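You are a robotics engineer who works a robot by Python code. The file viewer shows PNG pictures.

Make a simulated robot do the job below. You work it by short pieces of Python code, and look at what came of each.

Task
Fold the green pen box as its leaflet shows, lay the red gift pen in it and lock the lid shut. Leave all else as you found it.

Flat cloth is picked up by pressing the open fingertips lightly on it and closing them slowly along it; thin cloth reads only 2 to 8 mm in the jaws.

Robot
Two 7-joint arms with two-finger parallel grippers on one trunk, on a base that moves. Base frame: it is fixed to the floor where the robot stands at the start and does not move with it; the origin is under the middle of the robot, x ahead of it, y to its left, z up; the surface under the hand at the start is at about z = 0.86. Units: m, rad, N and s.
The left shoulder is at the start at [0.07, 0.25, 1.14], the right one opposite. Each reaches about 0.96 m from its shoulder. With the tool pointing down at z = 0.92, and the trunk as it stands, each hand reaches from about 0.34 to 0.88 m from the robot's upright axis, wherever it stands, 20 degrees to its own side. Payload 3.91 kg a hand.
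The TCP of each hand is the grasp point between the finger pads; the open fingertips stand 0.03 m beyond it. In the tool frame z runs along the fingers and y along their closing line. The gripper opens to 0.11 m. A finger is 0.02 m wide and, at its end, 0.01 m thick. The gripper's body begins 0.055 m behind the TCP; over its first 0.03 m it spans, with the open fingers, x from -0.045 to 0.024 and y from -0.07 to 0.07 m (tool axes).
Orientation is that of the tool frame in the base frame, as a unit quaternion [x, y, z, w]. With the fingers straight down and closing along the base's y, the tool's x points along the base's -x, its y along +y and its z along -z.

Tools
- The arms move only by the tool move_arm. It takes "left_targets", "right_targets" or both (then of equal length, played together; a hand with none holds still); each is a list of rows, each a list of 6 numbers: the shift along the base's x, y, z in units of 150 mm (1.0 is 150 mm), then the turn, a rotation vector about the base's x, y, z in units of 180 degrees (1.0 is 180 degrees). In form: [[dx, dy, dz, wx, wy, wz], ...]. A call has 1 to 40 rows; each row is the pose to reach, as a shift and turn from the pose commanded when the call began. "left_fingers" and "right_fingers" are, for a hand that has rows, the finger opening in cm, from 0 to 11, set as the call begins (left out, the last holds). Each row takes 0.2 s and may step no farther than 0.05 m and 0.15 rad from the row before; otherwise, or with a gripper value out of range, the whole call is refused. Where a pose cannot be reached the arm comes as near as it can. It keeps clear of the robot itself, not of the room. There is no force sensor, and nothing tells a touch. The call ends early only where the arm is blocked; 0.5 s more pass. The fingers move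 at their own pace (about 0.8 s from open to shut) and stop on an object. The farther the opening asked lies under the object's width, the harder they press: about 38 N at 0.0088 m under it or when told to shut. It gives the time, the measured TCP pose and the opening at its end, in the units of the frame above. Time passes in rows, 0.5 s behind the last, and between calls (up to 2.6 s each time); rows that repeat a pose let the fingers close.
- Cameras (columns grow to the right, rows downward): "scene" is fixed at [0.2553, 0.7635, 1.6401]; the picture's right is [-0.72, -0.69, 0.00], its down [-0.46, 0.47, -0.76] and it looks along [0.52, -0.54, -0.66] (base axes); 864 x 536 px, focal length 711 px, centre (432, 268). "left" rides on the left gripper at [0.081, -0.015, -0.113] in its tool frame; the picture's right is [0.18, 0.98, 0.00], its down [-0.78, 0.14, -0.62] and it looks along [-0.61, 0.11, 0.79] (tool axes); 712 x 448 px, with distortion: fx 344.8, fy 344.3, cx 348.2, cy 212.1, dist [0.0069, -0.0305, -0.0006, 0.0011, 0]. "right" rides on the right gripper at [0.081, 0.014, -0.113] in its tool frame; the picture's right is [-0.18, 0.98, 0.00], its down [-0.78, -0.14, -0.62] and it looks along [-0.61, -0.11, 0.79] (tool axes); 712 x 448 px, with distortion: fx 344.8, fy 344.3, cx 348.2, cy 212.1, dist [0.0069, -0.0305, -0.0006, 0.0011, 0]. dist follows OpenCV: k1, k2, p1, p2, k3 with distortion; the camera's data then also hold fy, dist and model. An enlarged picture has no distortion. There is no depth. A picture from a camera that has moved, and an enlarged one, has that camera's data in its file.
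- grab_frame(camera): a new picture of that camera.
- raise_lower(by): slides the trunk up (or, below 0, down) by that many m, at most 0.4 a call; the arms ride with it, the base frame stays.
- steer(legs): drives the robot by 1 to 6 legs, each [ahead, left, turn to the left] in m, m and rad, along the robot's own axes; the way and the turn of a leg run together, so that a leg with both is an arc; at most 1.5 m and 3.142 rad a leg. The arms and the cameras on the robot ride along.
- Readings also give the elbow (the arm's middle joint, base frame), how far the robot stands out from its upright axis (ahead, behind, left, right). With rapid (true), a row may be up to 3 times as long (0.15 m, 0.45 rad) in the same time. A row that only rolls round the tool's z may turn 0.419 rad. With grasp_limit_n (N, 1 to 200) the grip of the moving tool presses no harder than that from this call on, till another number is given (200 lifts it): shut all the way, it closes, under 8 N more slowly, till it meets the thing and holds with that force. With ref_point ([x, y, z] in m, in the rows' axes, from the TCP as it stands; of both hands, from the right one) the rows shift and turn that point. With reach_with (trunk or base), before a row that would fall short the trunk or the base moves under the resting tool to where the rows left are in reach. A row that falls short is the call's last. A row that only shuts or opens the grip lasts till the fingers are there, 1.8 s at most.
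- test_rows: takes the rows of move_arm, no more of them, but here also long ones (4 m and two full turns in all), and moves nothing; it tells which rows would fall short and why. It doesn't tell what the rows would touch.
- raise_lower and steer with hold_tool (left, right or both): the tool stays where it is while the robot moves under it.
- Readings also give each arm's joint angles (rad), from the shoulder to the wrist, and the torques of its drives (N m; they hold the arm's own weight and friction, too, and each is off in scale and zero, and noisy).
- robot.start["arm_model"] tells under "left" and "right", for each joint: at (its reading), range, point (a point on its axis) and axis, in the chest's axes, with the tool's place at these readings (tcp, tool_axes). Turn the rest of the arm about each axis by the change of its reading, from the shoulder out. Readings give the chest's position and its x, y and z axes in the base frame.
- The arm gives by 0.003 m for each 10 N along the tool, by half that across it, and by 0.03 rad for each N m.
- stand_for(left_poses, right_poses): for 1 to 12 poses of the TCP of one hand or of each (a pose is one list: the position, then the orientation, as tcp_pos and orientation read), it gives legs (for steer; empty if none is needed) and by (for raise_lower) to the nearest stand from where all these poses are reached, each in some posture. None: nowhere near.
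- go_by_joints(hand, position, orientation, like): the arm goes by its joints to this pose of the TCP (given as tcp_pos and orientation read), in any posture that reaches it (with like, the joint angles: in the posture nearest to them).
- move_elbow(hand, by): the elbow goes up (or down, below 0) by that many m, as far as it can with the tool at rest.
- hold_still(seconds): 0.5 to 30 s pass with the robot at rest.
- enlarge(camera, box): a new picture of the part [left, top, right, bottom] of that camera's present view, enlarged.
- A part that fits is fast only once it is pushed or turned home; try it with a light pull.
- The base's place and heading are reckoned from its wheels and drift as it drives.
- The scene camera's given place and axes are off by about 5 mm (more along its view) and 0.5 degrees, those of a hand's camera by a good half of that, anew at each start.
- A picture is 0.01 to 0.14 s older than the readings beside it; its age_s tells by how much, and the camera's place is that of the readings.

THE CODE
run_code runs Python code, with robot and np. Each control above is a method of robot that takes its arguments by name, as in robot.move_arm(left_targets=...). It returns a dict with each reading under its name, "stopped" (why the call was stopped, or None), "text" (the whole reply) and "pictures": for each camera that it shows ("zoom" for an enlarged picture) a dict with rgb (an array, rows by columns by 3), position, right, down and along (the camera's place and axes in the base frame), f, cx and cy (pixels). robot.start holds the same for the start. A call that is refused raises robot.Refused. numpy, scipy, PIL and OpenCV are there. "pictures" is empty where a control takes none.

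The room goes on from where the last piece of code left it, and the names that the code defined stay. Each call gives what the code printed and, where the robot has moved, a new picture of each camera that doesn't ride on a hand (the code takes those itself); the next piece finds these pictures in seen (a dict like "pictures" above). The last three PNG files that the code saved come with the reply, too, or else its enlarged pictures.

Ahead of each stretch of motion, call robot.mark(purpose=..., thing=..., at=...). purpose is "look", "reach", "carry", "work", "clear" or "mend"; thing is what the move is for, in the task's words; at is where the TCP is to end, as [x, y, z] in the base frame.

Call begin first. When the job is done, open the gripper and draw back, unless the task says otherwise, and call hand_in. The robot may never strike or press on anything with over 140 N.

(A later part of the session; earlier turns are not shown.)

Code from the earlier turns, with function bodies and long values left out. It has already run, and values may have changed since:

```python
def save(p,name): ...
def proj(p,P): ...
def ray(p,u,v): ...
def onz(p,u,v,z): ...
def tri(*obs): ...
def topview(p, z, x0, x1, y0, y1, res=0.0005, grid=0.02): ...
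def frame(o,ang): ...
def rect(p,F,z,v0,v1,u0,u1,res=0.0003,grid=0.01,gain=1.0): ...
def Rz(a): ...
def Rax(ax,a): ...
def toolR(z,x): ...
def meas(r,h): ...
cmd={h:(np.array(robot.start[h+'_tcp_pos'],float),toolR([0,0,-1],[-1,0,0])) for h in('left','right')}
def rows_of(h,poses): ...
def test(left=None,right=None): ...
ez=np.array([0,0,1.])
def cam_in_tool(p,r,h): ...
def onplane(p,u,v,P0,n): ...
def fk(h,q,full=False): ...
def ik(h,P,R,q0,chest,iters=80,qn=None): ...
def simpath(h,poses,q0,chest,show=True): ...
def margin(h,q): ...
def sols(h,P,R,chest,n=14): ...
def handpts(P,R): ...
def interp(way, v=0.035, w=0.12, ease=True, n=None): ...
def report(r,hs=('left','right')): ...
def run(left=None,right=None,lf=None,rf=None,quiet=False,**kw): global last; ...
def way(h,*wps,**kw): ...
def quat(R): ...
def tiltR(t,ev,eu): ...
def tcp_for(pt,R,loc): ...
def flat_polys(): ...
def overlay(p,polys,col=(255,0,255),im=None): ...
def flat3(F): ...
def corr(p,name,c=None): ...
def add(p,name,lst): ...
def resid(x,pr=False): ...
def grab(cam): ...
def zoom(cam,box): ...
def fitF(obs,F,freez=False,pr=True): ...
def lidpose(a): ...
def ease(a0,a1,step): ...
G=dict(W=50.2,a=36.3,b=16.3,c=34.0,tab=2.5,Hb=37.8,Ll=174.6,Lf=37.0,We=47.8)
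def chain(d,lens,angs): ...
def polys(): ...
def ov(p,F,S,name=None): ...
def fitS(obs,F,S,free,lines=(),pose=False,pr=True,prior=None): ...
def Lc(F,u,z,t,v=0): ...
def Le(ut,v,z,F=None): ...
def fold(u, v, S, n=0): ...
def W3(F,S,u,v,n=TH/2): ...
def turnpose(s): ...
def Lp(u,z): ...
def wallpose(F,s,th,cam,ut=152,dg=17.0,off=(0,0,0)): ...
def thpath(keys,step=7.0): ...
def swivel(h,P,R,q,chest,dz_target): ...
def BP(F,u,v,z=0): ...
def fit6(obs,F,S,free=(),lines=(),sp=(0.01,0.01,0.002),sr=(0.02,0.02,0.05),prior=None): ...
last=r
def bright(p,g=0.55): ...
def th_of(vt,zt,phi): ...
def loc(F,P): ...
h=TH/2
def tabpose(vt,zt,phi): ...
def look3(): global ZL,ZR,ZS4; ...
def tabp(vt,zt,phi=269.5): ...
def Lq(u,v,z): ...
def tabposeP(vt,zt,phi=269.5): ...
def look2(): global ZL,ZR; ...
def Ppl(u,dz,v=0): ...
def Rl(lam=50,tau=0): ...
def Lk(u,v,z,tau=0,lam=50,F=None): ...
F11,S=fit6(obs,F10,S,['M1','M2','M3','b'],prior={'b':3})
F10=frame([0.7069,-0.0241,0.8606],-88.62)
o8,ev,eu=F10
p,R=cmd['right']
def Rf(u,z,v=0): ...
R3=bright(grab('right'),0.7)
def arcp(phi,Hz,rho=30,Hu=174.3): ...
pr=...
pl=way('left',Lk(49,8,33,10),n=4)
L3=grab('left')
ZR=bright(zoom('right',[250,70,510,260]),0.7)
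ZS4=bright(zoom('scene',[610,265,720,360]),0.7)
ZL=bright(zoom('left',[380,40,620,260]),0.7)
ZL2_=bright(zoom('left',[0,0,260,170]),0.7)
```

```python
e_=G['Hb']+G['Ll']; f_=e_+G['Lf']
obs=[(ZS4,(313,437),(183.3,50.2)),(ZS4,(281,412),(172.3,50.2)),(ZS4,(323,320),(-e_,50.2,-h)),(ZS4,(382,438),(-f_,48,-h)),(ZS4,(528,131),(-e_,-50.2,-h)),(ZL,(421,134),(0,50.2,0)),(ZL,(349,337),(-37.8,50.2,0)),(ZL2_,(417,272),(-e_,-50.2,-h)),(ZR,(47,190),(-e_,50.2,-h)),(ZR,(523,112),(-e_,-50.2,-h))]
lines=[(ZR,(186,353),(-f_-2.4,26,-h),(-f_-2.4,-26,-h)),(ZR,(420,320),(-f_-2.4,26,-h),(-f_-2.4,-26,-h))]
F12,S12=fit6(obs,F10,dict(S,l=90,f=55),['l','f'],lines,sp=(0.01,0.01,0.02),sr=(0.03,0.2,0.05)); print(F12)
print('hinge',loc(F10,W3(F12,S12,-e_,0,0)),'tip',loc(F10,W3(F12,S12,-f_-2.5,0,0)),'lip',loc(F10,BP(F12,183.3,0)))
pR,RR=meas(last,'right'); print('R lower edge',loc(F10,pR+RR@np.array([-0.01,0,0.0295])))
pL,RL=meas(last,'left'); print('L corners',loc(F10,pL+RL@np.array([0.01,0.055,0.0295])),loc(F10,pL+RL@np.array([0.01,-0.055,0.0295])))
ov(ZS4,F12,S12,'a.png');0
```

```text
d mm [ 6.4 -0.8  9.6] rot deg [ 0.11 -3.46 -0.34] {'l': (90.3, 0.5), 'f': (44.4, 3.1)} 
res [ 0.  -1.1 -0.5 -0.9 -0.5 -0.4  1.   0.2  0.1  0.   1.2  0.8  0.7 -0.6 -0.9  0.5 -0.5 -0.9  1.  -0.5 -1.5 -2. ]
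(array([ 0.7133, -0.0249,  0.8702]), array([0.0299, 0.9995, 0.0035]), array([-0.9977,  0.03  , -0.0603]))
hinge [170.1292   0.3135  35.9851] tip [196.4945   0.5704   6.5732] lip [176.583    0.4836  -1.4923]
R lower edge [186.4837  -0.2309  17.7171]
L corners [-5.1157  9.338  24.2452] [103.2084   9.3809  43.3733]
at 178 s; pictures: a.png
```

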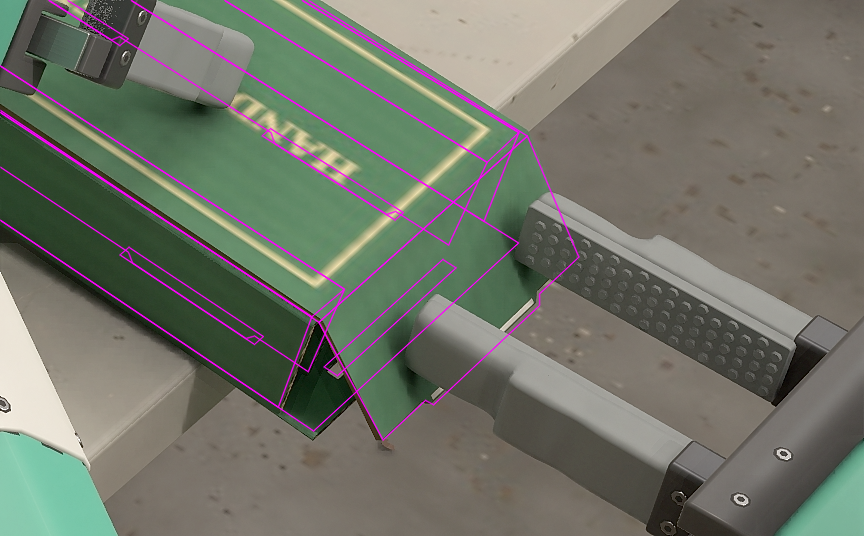

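```python
D=-0.045*eu
pl=way('left',(cmd['left'][0]+D,cmd['left'][1]),n=9); pr=way('right',(cmd['right'][0]+D,cmd['right'][1]),n=9)
t=test(left=pl+[(pl[-1][0]-0.015*ez,pl[-1][1])],right=pr+[(pr[-1][0]-0.02*eu-0.01*ez,pr[-1][1])])['text']; print(t)
robot.mark(purpose='mend',thing='green pen box',at=[float(x) for x in pr[-1][0]])
if 'every row' in t:
    r=run(left=pl,right=pr)
    F13=frame(F10[0]-0.0505*eu,-88.5); S.update(l=90,f=50)
    L3=grab('left'); ov(L3,F13,S,'a.png'); ZR=bright(zoom('right',[250,70,510,260]),0.7); ov(ZR,F13,S,'b.png'); ZS4=bright(zoom('scene',[590,250,700,345]),0.7); ov(ZS4,F13,S,'c.png')
```

```text
every row is in reach
left tcp [0.7079 0.0006 0.9205] err mm [-0.2  0.6  0.7] rot [-0.007 -0.002 -0.001] w 0.11 
   q [1.26, 0.119, -0.965, 0.654, 1.803, -1.422, -1.138] tq [31.89, -0.45, 4.34, 6.49, 0.34, 0.06, 0.22] elb [0.3857, 0.2861, 1.0286]
right tcp [ 0.5363 -0.0219  0.8889] err mm [ 0.2 -0.9  0.3] rot [-0.     0.    -0.001] w 0.0441 
   q [0.164, -0.002, -0.663, 1.892, 2.131, 0.833, 0.946] tq [9.36, -6.83, 0.55, 7.96, -0.45, -0.62, 0.25] elb [0.0825, -0.2379, 0.7499]
stopped: None t 180.2 chest [-0.0662, 0.0005, 1.1398]
at 180 s; pictures: scene, a.png, b.png, c.png
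```

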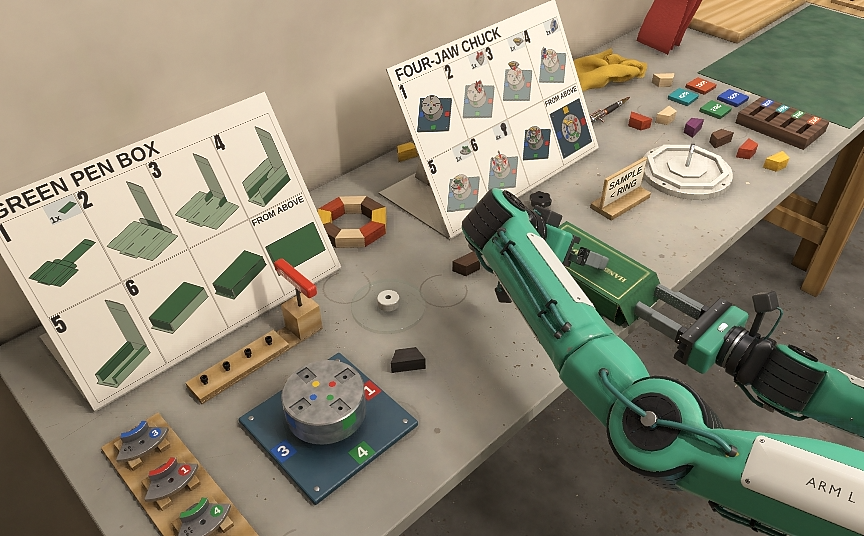

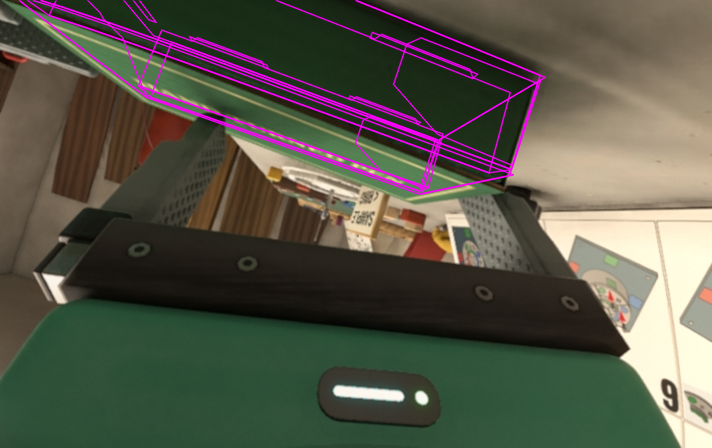

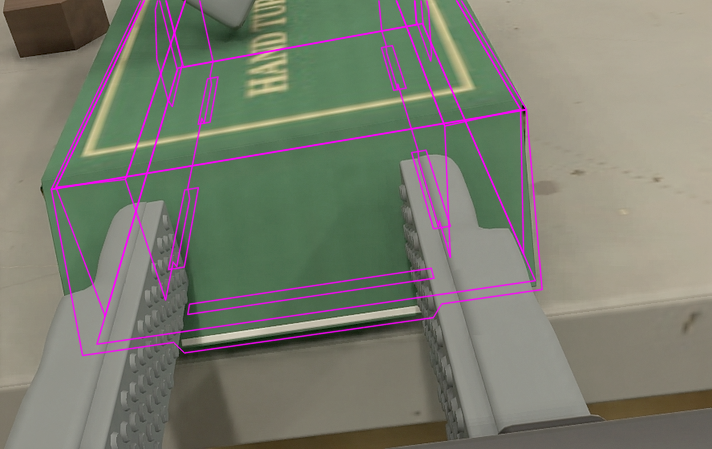

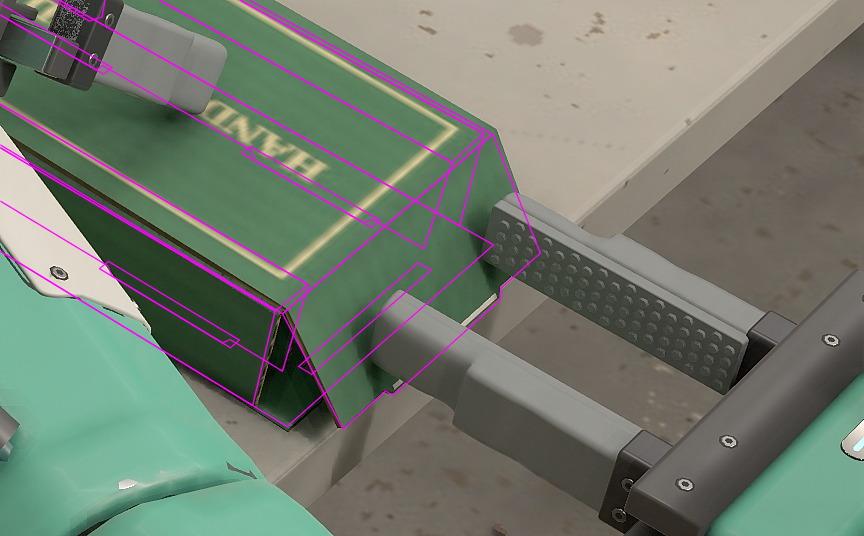

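```python
pLc,RLc=cmd['left']; locR=np.array([0.01,0.055,0.0295]); locF=np.array([0.01,-0.055,0.0295])
rear0=pLc+RLc@locR
def Lr(dz,tau,du=0):
    R=Rl(50,tau); return (rear0+ez*dz/1000+eu*du/1000-R@locR,R)
pl=[Lr(-1.7,10.9),Lr(-4,12.1),Lr(-6,13.2),Lr(-7,13.7)]
t=test(left=pl)['text']; print(t)
if 'every row' in t:
    r=run(left=pl)
    ZL=bright(zoom('left',[380,40,620,260]),0.7); save(ZL,'a.png'); ZR=bright(zoom('right',[250,70,510,260]),0.7); save(ZR,'b.png'); ZS4=bright(zoom('scene',[590,250,700,345]),0.7); save(ZS4,'c.png')
```

```text
every row is in reach
left tcp [0.7102 0.0017 0.9176] err mm [-0.3  1.7  1.7] rot [-0.001 -0.001 -0.001] w 0.11 
   q [1.286, 0.072, -0.963, 0.538, 1.815, -1.475, -1.148] tq [31.64, -0.81, 3.36, 6.17, 0.45, -0.25, 0.23] elb [0.386, 0.2644, 1.0393]
stopped: None t 181.5 chest [-0.0662, 0.0006, 1.1398]
at 181 s; pictures: scene, a.png, b.png, c.png
```

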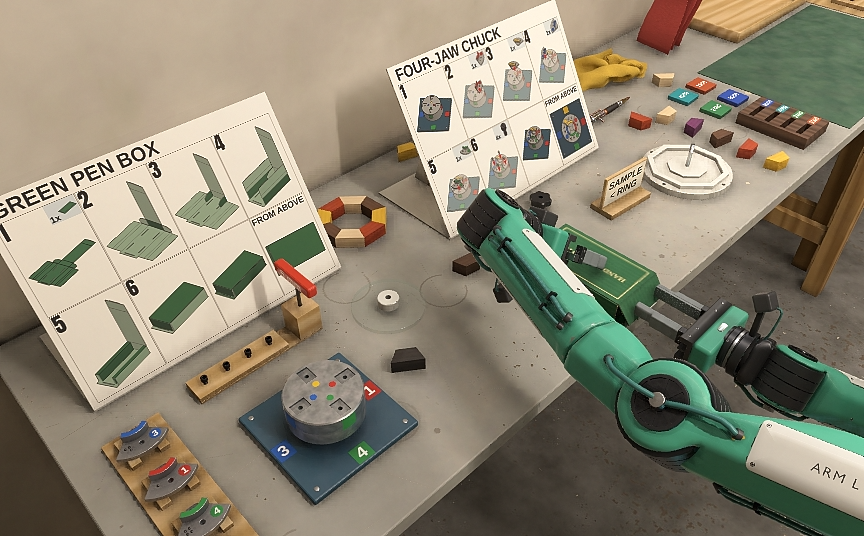

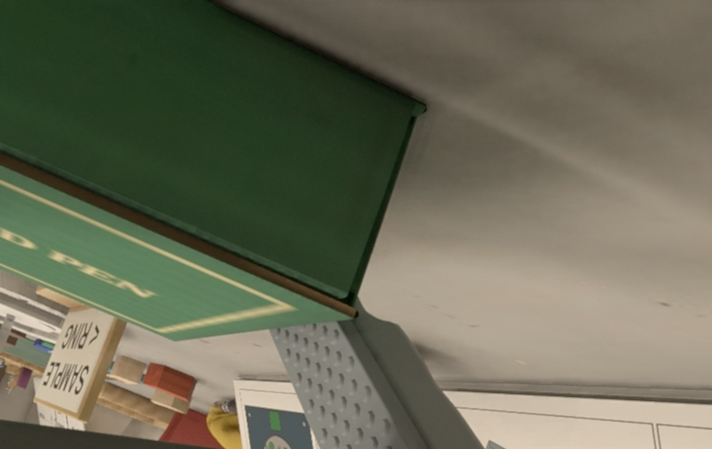

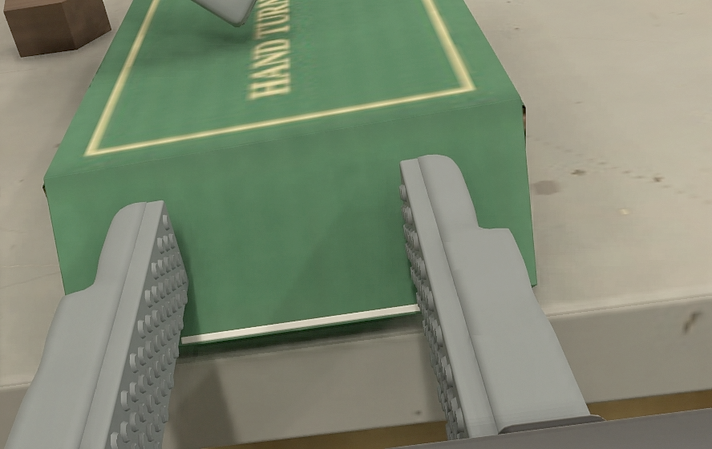

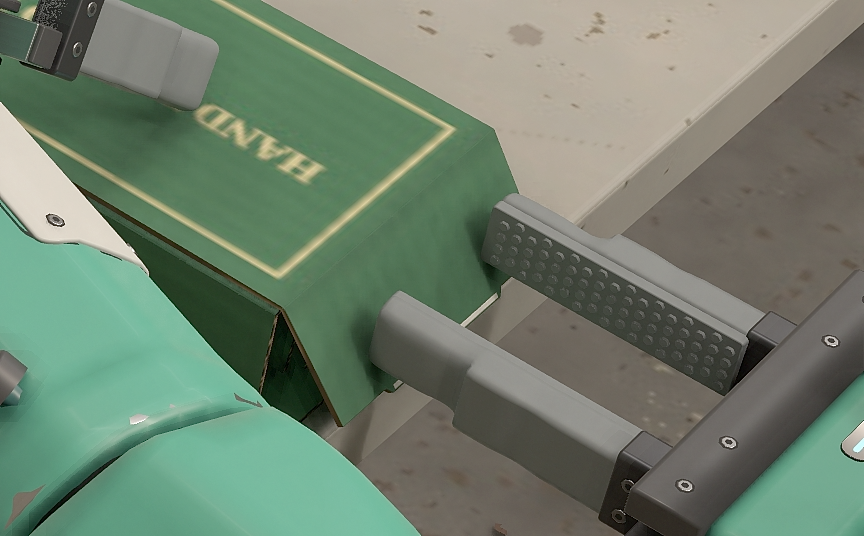

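```python
obs=[(ZS4,(283,306),(-e_,50.2,-h)),(ZS4,(341,427),(-f_,48,-h)),(ZS4,(494,128),(-e_,-50.2,-h)),(ZL,(425,108),(0,50.2,0)),(ZL,(356,313),(-37.8,50.2,0)),(ZL,(178,340),(-37.8,-50.2,-h)),(ZR,(45,178),(-e_,50.2,-h)),(ZR,(521,102),(-e_,-50.2,-h)),(ZS4,(277,310),(172.3,86.4,0))]
lines=[(ZR,(183,351),(-f_-2.5,26,-h),(-f_-2.5,-26,-h)),(ZR,(418,316),(-f_-2.5,26,-h),(-f_-2.5,-26,-h))]
F14,S14=fit6(obs,F13,dict(S,l=90,f=52),['l','f'],lines,sp=(0.01,0.01,0.005),sr=(0.01,0.05,0.05)); print(F14)
def rep(F,S_):
    print('hinge',loc(F,W3(F,S_,-e_,0,0)),'tip',loc(F,W3(F,S_,-f_-2.5,0,0)))
    pR,RR=meas(last,'right'); print('R lower edge',loc(F,pR+RR@np.array([-0.01,0,0.0295])))
    pL,RL=meas(last,'left'); print('L corners',loc(F,pL+RL@locR),loc(F,pL+RL@locF))
rep(F14,S14)
```

```text
d mm [-0.5  2.   1.3] rot deg [0.18 0.61 0.37] {'l': (90.9, 0.6), 'f': (53.2, 3.3)} 
res [ 0.1  0.5  0.   0.4 -0.4  0.2  0.8  0.4 -0.5 -0.3 -0.3 -0.4 -0.3  0.6  0.6 -0.9 -0.4 -0.8  0.1 -0.3]
(array([ 0.7569, -0.0233,  0.8619]), array([0.0198, 0.9998, 0.0029]), array([-0.9997,  0.0197,  0.0107]))
hinge [174.5794  -0.      35.1199] tip [197.7307   0.       3.1157]
R lower edge [191.4566  -2.6774  14.9325]
L corners [ 0.297   7.6537 16.7937] [107.4519   8.3342  41.6406]
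at 181 s; pictures: none, as the robot has not moved
```

```python
F15,S15=fit6(obs,frame([0.7569,-0.0233,0.8607],-88.85),dict(S,l=90,f=52),['l','f'],lines,sp=(0.01,0.01,0.0002),sr=(0.001,0.001,0.05)); rep(F15,S15)
a15=np.degrees(np.arctan2(F15[2][0],F15[2][1])); F10=frame([F15[0][0],F15[0][1],0.8607],a15); o8,ev,eu=F10; print(F10,a15)
pr=way('right',Rf(*arcp(59,37.5,28.5,174.6),-2),Rf(*arcp(66,37.5,30,174.6),-2),Rf(*arcp(67,41,30,174.6),-2),Rf(*arcp(68,45.5,30,174.6),-2),v=0.004)
robot.mark(purpose='work',thing='front flap of the lid',at=[float(x) for x in Rf(*arcp(88,44))[0]])
r=run(right=pr)
def look4():
    global ZL,ZR,ZS4
    ZL=bright(zoom('left',[0,0,300,190]),0.7); save(ZL,'a.png'); ZR=bright(zoom('right',[250,70,510,260]),0.7); save(ZR,'b.png'); ZS4=bright(zoom('scene',[595,265,675,335]),0.6); save(ZS4,'c.png')
look4()
```

```text
d mm [ 0.7 -1.8  0.2] rot deg [ 0.    0.01 -0.49] {'l': (90.0, 0.2), 'f': (52.1, 3.3)} 
res [-0.4  0.4  0.   0.2 -0.3  0.2  1.2  0.5 -0.2 -1.4 -0.7 -1.6  0.3  0.4  0.8 -0.8 -1.1  0.3  0.4 -0.3]
hinge [174.6      0.      37.8312] tip [198.8463  -0.       6.6484]
R lower edge [192.0123  -2.6345  18.0131]
L corners [ 0.943   9.3931 17.8887] [107.8312   9.0514  43.8654]
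(array([ 0.7576, -0.0251,  0.8607]), array([0.0286, 0.9996, 0.    ]), array([-0.9996,  0.0286,  0.    ])) -88.35862636608445
right tcp [ 0.5409 -0.0216  0.8891] err mm [-0.6 -0.7  0.4] rot [0.    0.003 0.003] w 0.0441 
   q [0.173, -0.003, -0.658, 1.881, 2.14, 0.829, 0.942] tq [12.32, -6.06, 1.24, 9.29, -0.65, -0.8, 0.21] elb [0.0826, -0.2335, 0.7485]
stopped: None t 182.9 chest [-0.066, 0.0002, 1.1407]
at 183 s; pictures: scene, a.png, b.png, c.png
```

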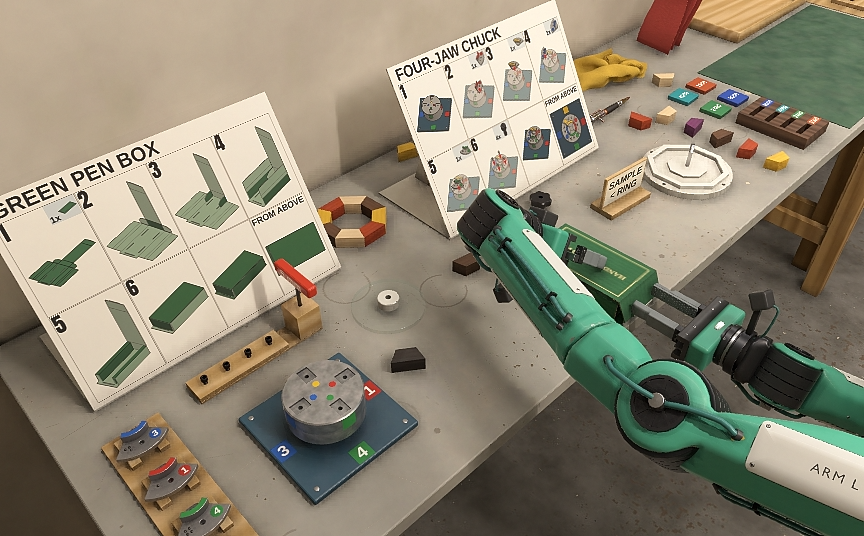

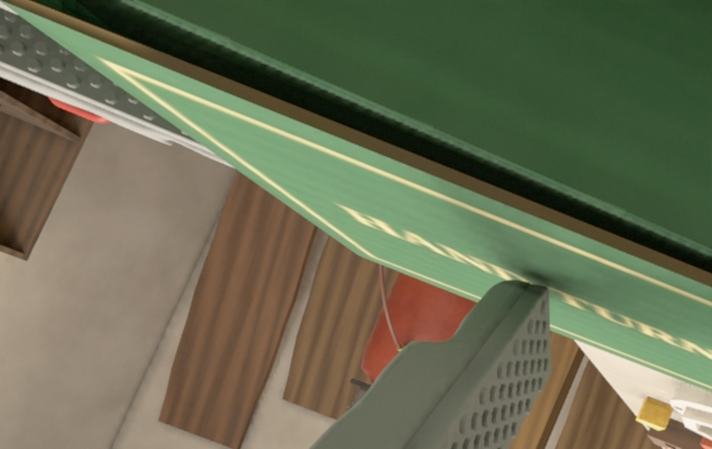

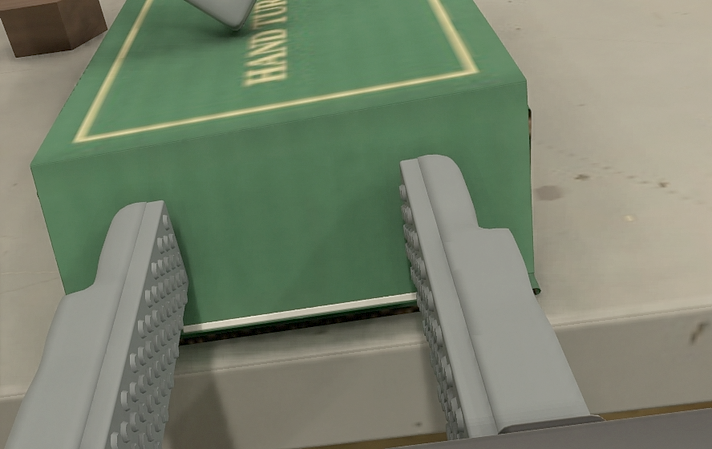

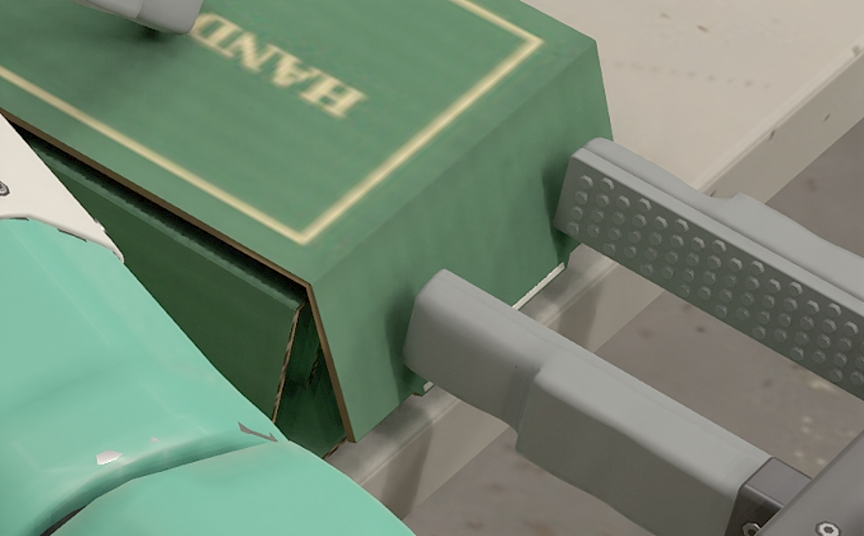

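```python
print(cmd['left'][0],cmd['right'][0])
look4()
```

```text
[ 0.7105 -0.      0.9159] [ 0.5415 -0.0209  0.8887]
at 183 s; pictures: a.png, b.png, c.png
```

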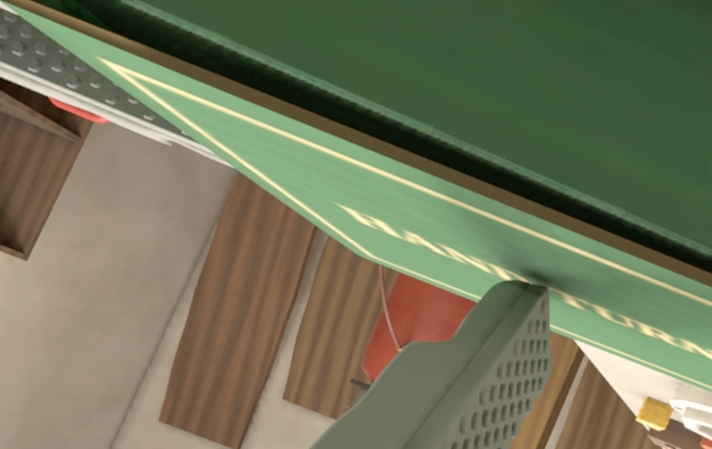

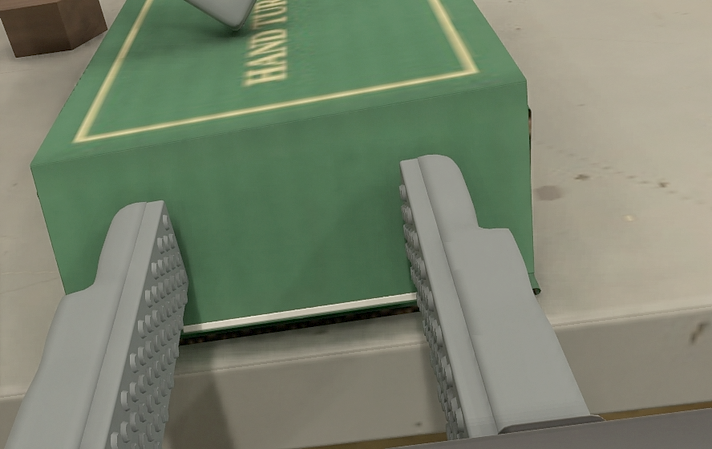

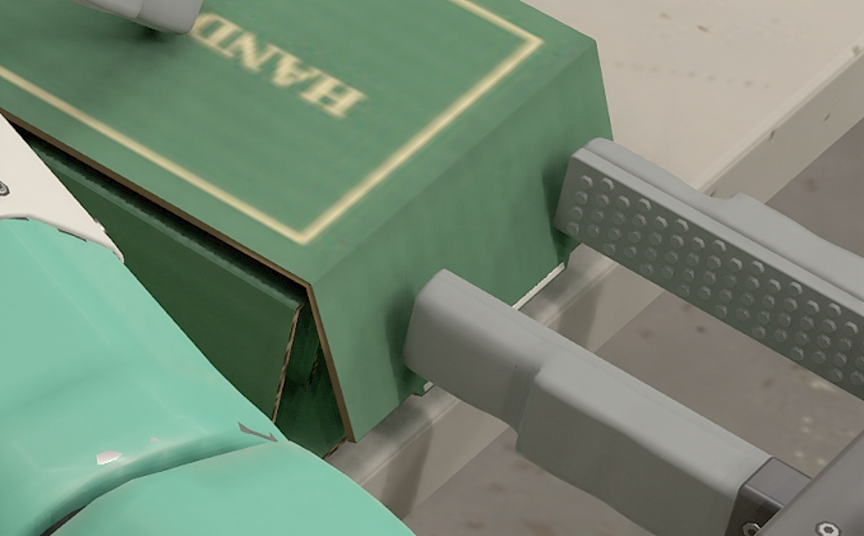

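```python
for nm,(a,b) in dict(HL=((33,165),(310,285)),HR=((526,82),(597,41))).items():
    X_,e=tri((ZR,*a),(ZS4,*b)); print(nm,loc(F10,X_).round(1),np.round(e,4))
S2=dict(S); S2['l']=88; S2['f']=68
ov(ZR,F10,S2,'a.png'); ov(ZS4,F10,S2,'b.png'); rep(F10,S2)
```

```text
HL [173.9  48.1  42.7] [0.0005 0.0005]
HR [174.2 -51.7  43.1] [0.0001 0.0001]
hinge [174.4936  -0.      43.8935] tip [190.5597   0.       7.8084]
R lower edge [187.2398  -2.6098  18.3166]
L corners [ 0.5477  9.2124 17.9731] [107.517    8.5886  43.6084]
at 183 s; pictures: a.png, b.png
```

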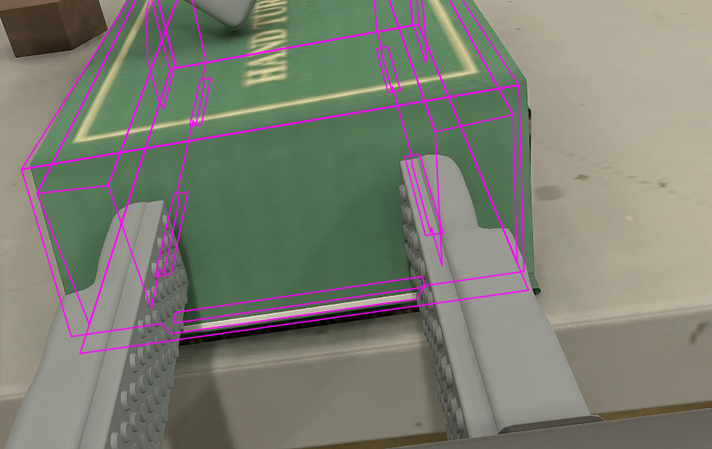

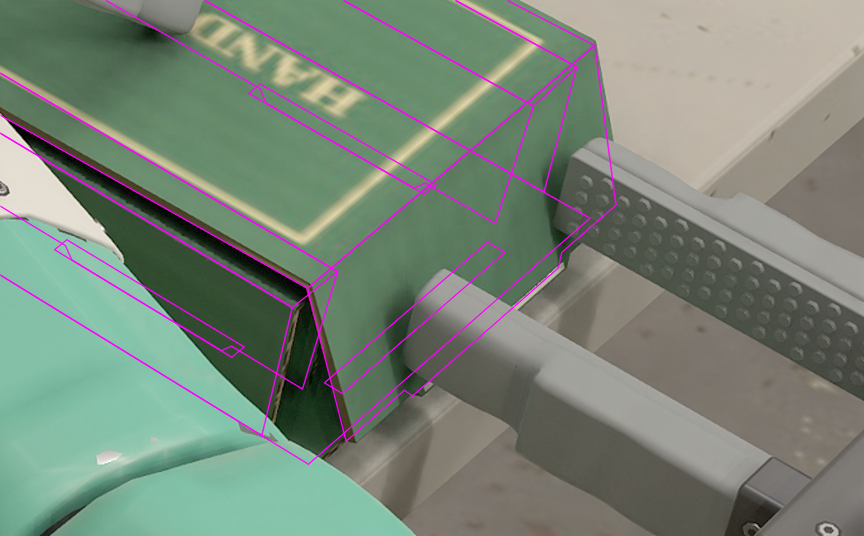

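```python
w1=Rf(*arcp(75,45.5,30,174.6),-2); w2=Rf(*arcp(82,45.5,30,174.6),-2)
robot.mark(purpose='work',thing='lid flap of the green pen box',at=[float(x) for x in w2[0]])
r=run(right=way('right',w1,w2,n=5))
look4(); rep(F10,S2)
```

```text
right tcp [ 0.5482 -0.0206  0.8874] err mm [-0.3  0.5  0.8] rot [0.    0.003 0.003] w 0.0441 
   q [0.185, -0.009, -0.651, 1.861, 2.14, 0.82, 0.951] tq [12.6, -7.53, 2.37, 8.88, -0.6, -0.97, 0.24] elb [0.0899, -0.2332, 0.7496]
stopped: None t 184.2 chest [-0.0659, 0.0002, 1.1407]
hinge [174.4936  -0.      43.8935] tip [190.5597   0.       7.8084]
R lower edge [179.9714  -1.4012  16.6166]
L corners [ 0.6107  9.3085 17.8563] [107.5329   8.5858  43.685 ]
at 184 s; pictures: scene, a.png, b.png, c.png
```

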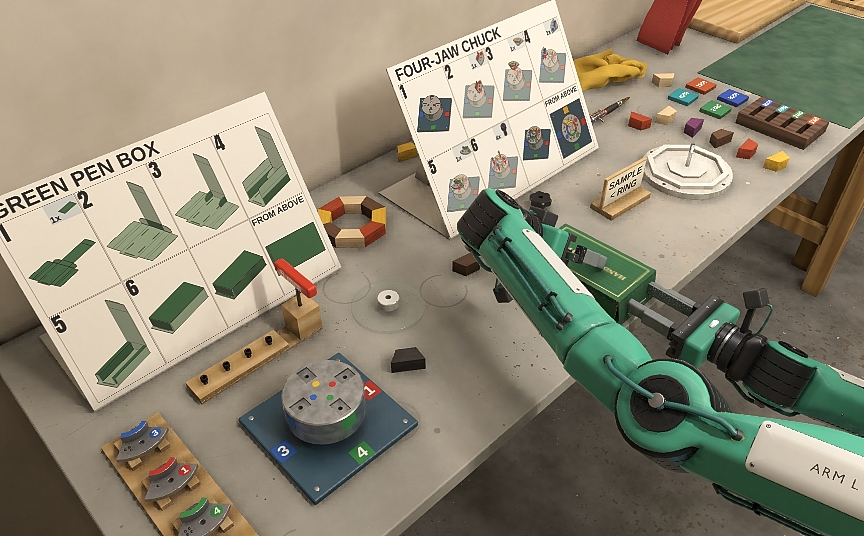

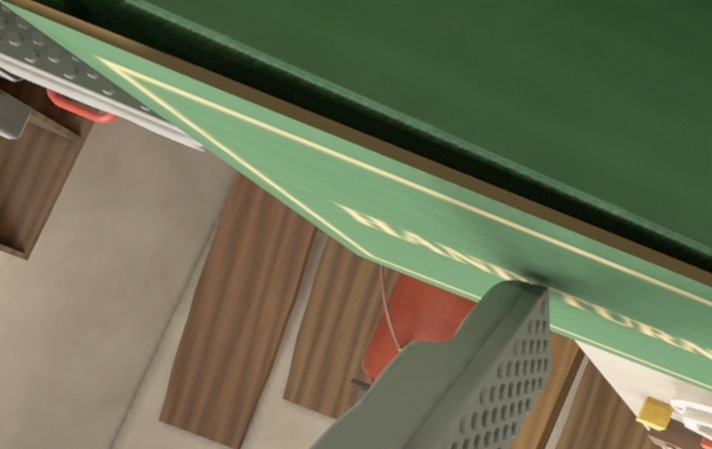

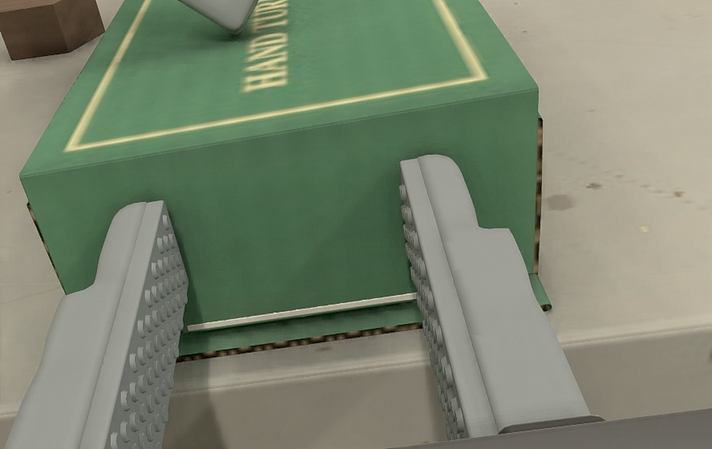

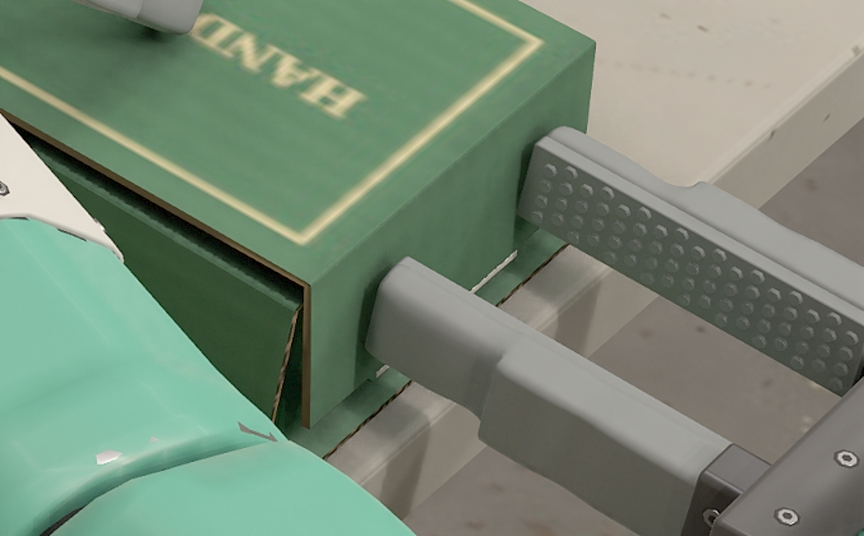

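```python
ZA=bright(zoom('right',[300,150,480,250]),0.7); save(ZA,'a.png')
ZB=bright(zoom('scene',[610,290,660,330]),0.55); save(ZB,'b.png')
S2['f']=82; S2['l']=88.4
ov(ZR,F10,S2,'c.png')
```

```text
at 184 s; pictures: a.png, b.png, c.png
```

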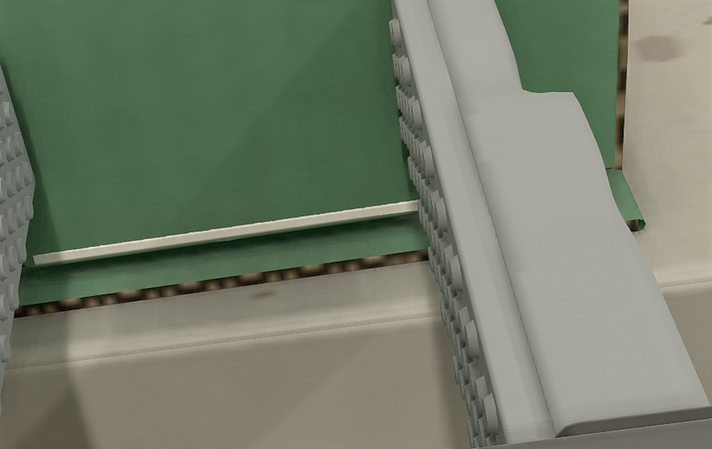

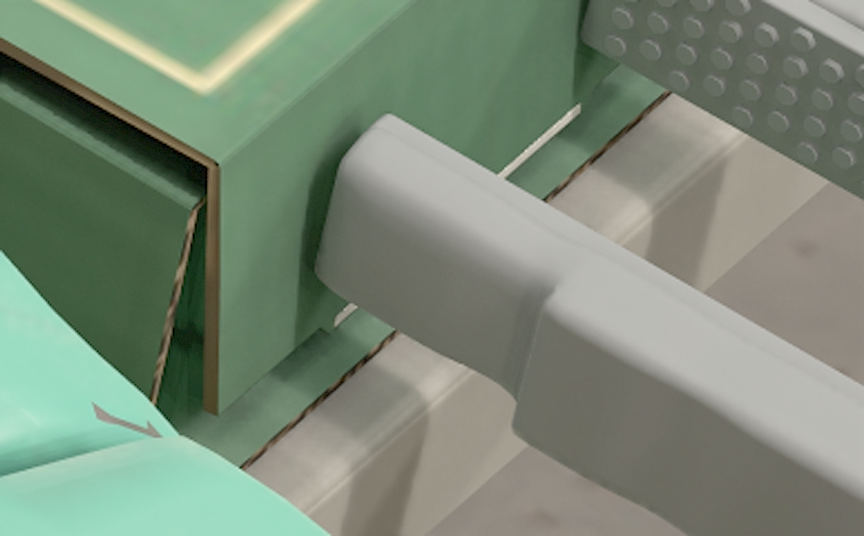

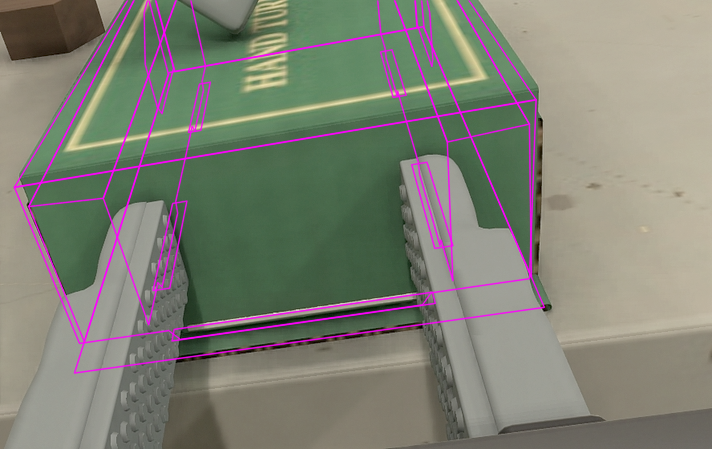

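```python
X_,e=tri((ZA,35,259),(ZB,336,322)); print('bead L',loc(F10,X_).round(1),np.round(e,4))
for nm,(a,b) in dict(HL=((21,178),(311,285)),HR=((537,88),(597,41))).items():
    X_,e=tri((ZR,*a),(ZS4,*b)); print(nm,loc(F10,X_).round(1),np.round(e,4))
z0=F10[0][2]
for p,pts in ((ZA,[(20,305),(200,281),(426,251),(641,219)]),(ZB,[(243,464),(395,329),(546,196),(667,92)])):
    print([loc(F10,onz(p,*q,z0+0.00085)).round(1) for q in pts])
# flap left edge in ZB on plane v=+48 (approx)
for q in [(219,165),(218,414),(206,168),(204,412)]:
    print(q,loc(F10,onplane(ZB,*q,BP(F10,0,48.3,0),ev)).round(1))
for q in [(199,203),(154,400)]:
    print(q,loc(F10,onplane(ZB,*q,BP(F10,0,49.1,0),ev)).round(1))
```

```text
bead L [180.4  23.8   5.7] [0.0006 0.0006]
HL [174.3  48.5  43. ] [0.0003 0.0003]
HR [174.7 -50.4  44.1] [0.0001 0.0001]
[array([182.3,  26.6,   0.9]), array([182.6,   3.1,   0.9]), array([182.9, -25.3,   0.9]), array([182.5, -51.5,   0.9])]
[array([184.4,  46.3,   0.9]), array([184.2,  15.9,   0.9]), array([184.1, -15. ,   0.9]), array([184.3, -40. ,   0.9])]
(219, 165) [174.2  48.3  42.1]
(218, 414) [181.   48.3   7.9]
(206, 168) [172.8  48.3  40.7]
(204, 412) [179.3  48.3   6.9]
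(199, 203) [173.3  49.1  36.2]
(154, 400) [173.5  49.1   5.2]
at 184 s; pictures: none, as the robot has not moved
```

```python
u0,z0_=arcp(82,45.5,30,174.6); print(u0,z0_)
w=Rf(u0-3.0,z0_-0.4,-2)
robot.mark(purpose='work',thing='lid flap of the green pen box',at=[float(x) for x in w[0]])
r=run(right=way('right',w,n=2))
def look5():
    global ZA,ZB,ZL
    ZA=bright(zoom('right',[300,130,480,250]),0.7); save(ZA,'a.png')
    ZB=bright(zoom('scene',[606,288,656,328]),0.55); save(ZB,'b.png')
    ZL=bright(zoom('left',[0,0,400,250]),0.7); save(ZL,'c.png')
look5(); rep(F10,S2)
```

```text
179.6169208872323 15.910255073568946
right tcp [ 0.55   -0.0211  0.886 ] err mm [-1.5  0.1 -0.2] rot [0.    0.003 0.003] w 0.0441 
   q [0.19, -0.009, -0.649, 1.854, 2.14, 0.817, 0.953] tq [12.53, -7.33, 0.67, 9.21, -0.7, -0.92, 0.28] elb [0.0919, -0.2333, 0.7495]
stopped: None t 185.1 chest [-0.066, 0.0003, 1.1407]
hinge [174.5319   0.      42.6751] tip [181.1193  -0.       3.7283]
R lower edge [178.1579  -1.8494  15.2166]
L corners [ 0.6553  9.2792 17.8903] [107.6075   8.4747  43.5922]
at 185 s; pictures: scene, a.png, b.png, c.png
```

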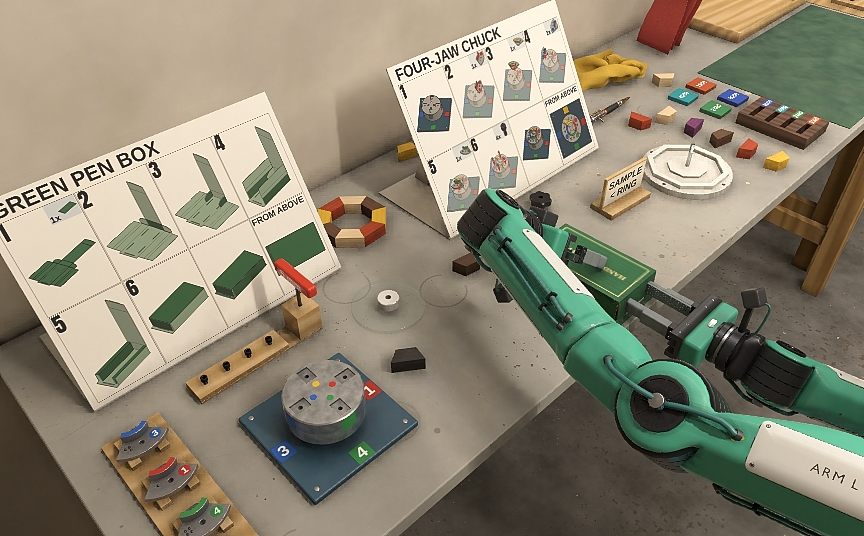

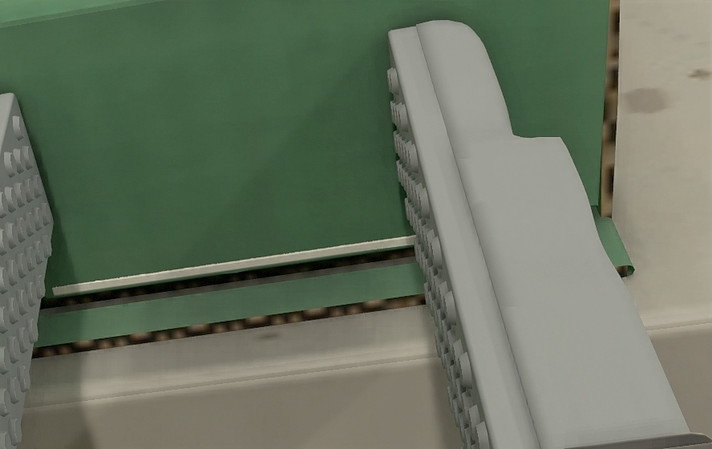

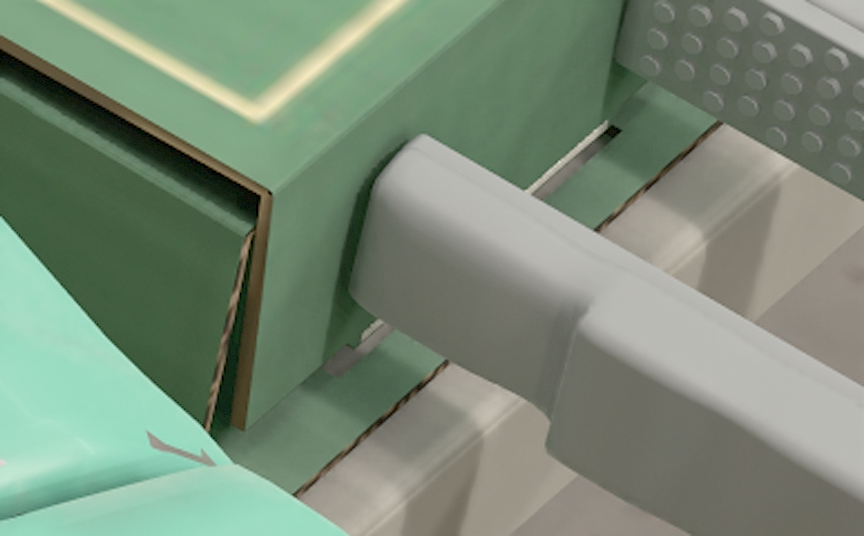

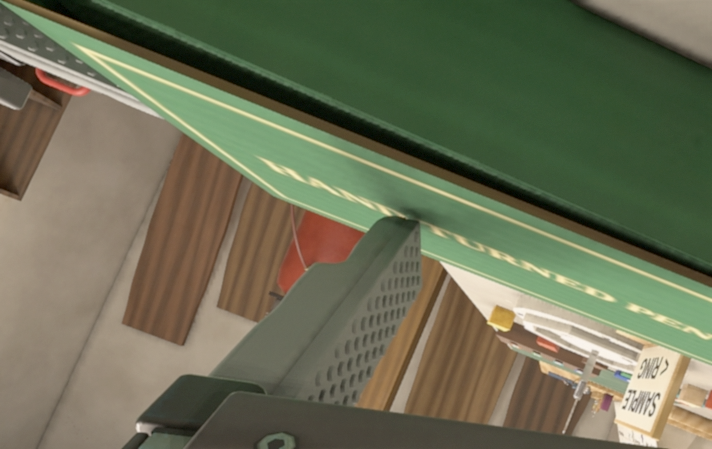

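```python
X_,e=tri((ZA,53,291),(ZB,361,340)); print('bead L',loc(F10,X_).round(1),np.round(e,4))
for p,pts in ((ZA,[(40,317),(220,291),(414,263)]),(ZA,[(40,346),(220,321),(423,293)]),(ZB,[(334,377),(392,328),(548,197),(621,130)]),(ZB,[(296,492),(446,361),(597,226),(719,122)])):
    print([loc(F10,onz(p,*q,z0+0.00085)).round(1) for q in pts])
for q,v in [((271,193),48.3),((245,430),46.5),((232,427),46.5),((259,195),48.3),((253,231),49.1),((207,428),49.1),((355,349),24.3)]:
    print(q,loc(F10,onplane(ZB,*q,BP(F10,0,v,0),ev)).round(1))
ZC=bright(zoom('scene',[619,304,635,318]),0.55); save(ZC,'a.png')
ZD=bright(zoom('right',[305,190,365,230]),0.7); save(ZD,'b.png')
```

```text
bead L [177.6  25.    5.1] [0.0001 0.0001]
[array([177.3,  27.9,   0.9]), array([177.1,   2.6,   0.9]), array([177. , -23.9,   0.9])]
[array([183.7,  27.3,   0.9]), array([183.7,   2.6,   0.9]), array([183.8, -24.2,   0.9])]
[array([177. ,  28.1,   0.9]), array([177.1,  16.8,   0.9]), array([177.5, -14.4,   0.9]), array([177.2, -30.1,   0.9])]
[array([184.4,  46.5,   0.8]), array([184.5,  16.9,   0.8]), array([184.2, -14.3,   0.9]), array([184.5, -39.4,   0.9])]
(271, 193) [174.   48.3  41.8]
(245, 430) [176.7  46.5   5.2]
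(232, 427) [175.1  46.5   4.5]
(259, 195) [172.7  48.3  40.6]
(253, 231) [173.4  49.1  36. ]
(207, 428) [173.4  49.1   5. ]
(355, 349) [176.8  24.3   2.6]
at 185 s; pictures: a.png, b.png
```

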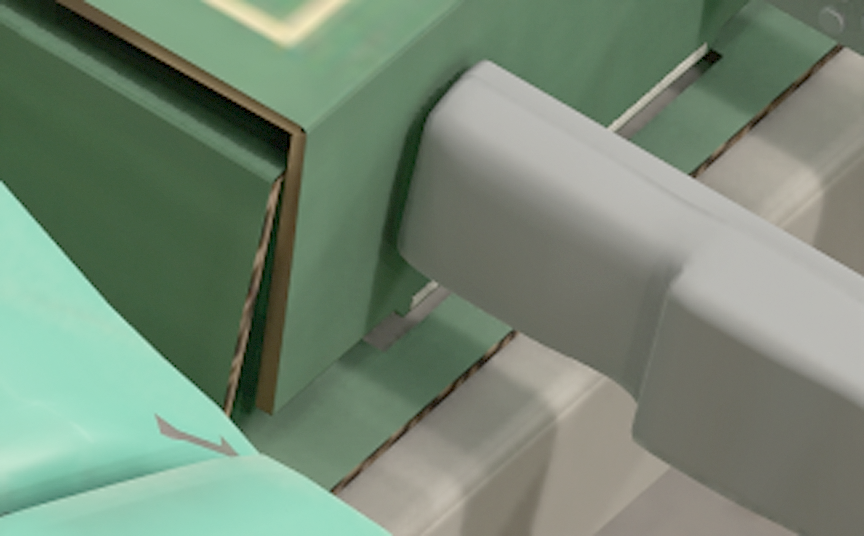

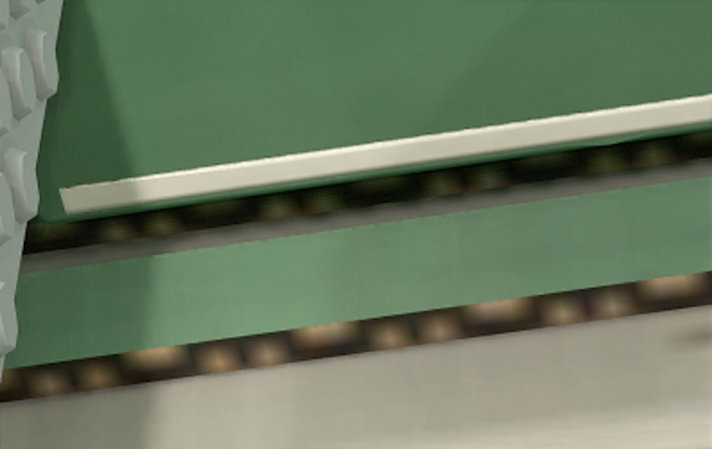

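```python
R1=Rf(u0-3.7,z0_-0.5,-2); R2=Rf(u0-3.8,z0_-2.0,-2); R3=Rf(u0-3.8,z0_-3.6,-2)
L1=Lr(-7,13.7); L2=Lr(-7.6,13.2); L3=Lr(-8.2,12.7)
robot.mark(purpose='work',thing='lid of the green pen box',at=[float(x) for x in L3[0]])
r=run(left=[L1,L2,L3],right=[R1,R2,R3])
look5(); rep(F10,S2)
```

```text
left tcp [0.7107 0.0005 0.9144] err mm [0.8 0.3 0.5] rot [-0.004  0.003  0.001] w 0.11 
   q [1.281, 0.077, -0.962, 0.55, 1.812, -1.468, -1.161] tq [30.55, -0.24, 2.93, 6.19, 0.23, -0.36, 0.21] elb [0.3879, 0.264, 1.0374]
right tcp [ 0.5522 -0.0208  0.8846] err mm [-0.1  0.4  1.6] rot [0.    0.003 0.   ] w 0.0441 
   q [0.188, -0.014, -0.648, 1.843, 2.129, 0.817, 0.962] tq [10.79, -7.17, 1.55, 9.66, -0.84, -0.84, 0.35] elb [0.0877, -0.2331, 0.7491]
stopped: None t 186.0 chest [-0.066, 0.0005, 1.1407]
hinge [174.5319   0.      42.6751] tip [181.1193  -0.       3.7283]
R lower edge [175.9672  -1.5699  13.8166]
L corners [-0.0883  7.9812 15.5551] [107.1485   7.9815  40.0552]
at 186 s; pictures: scene, a.png, b.png, c.png
```

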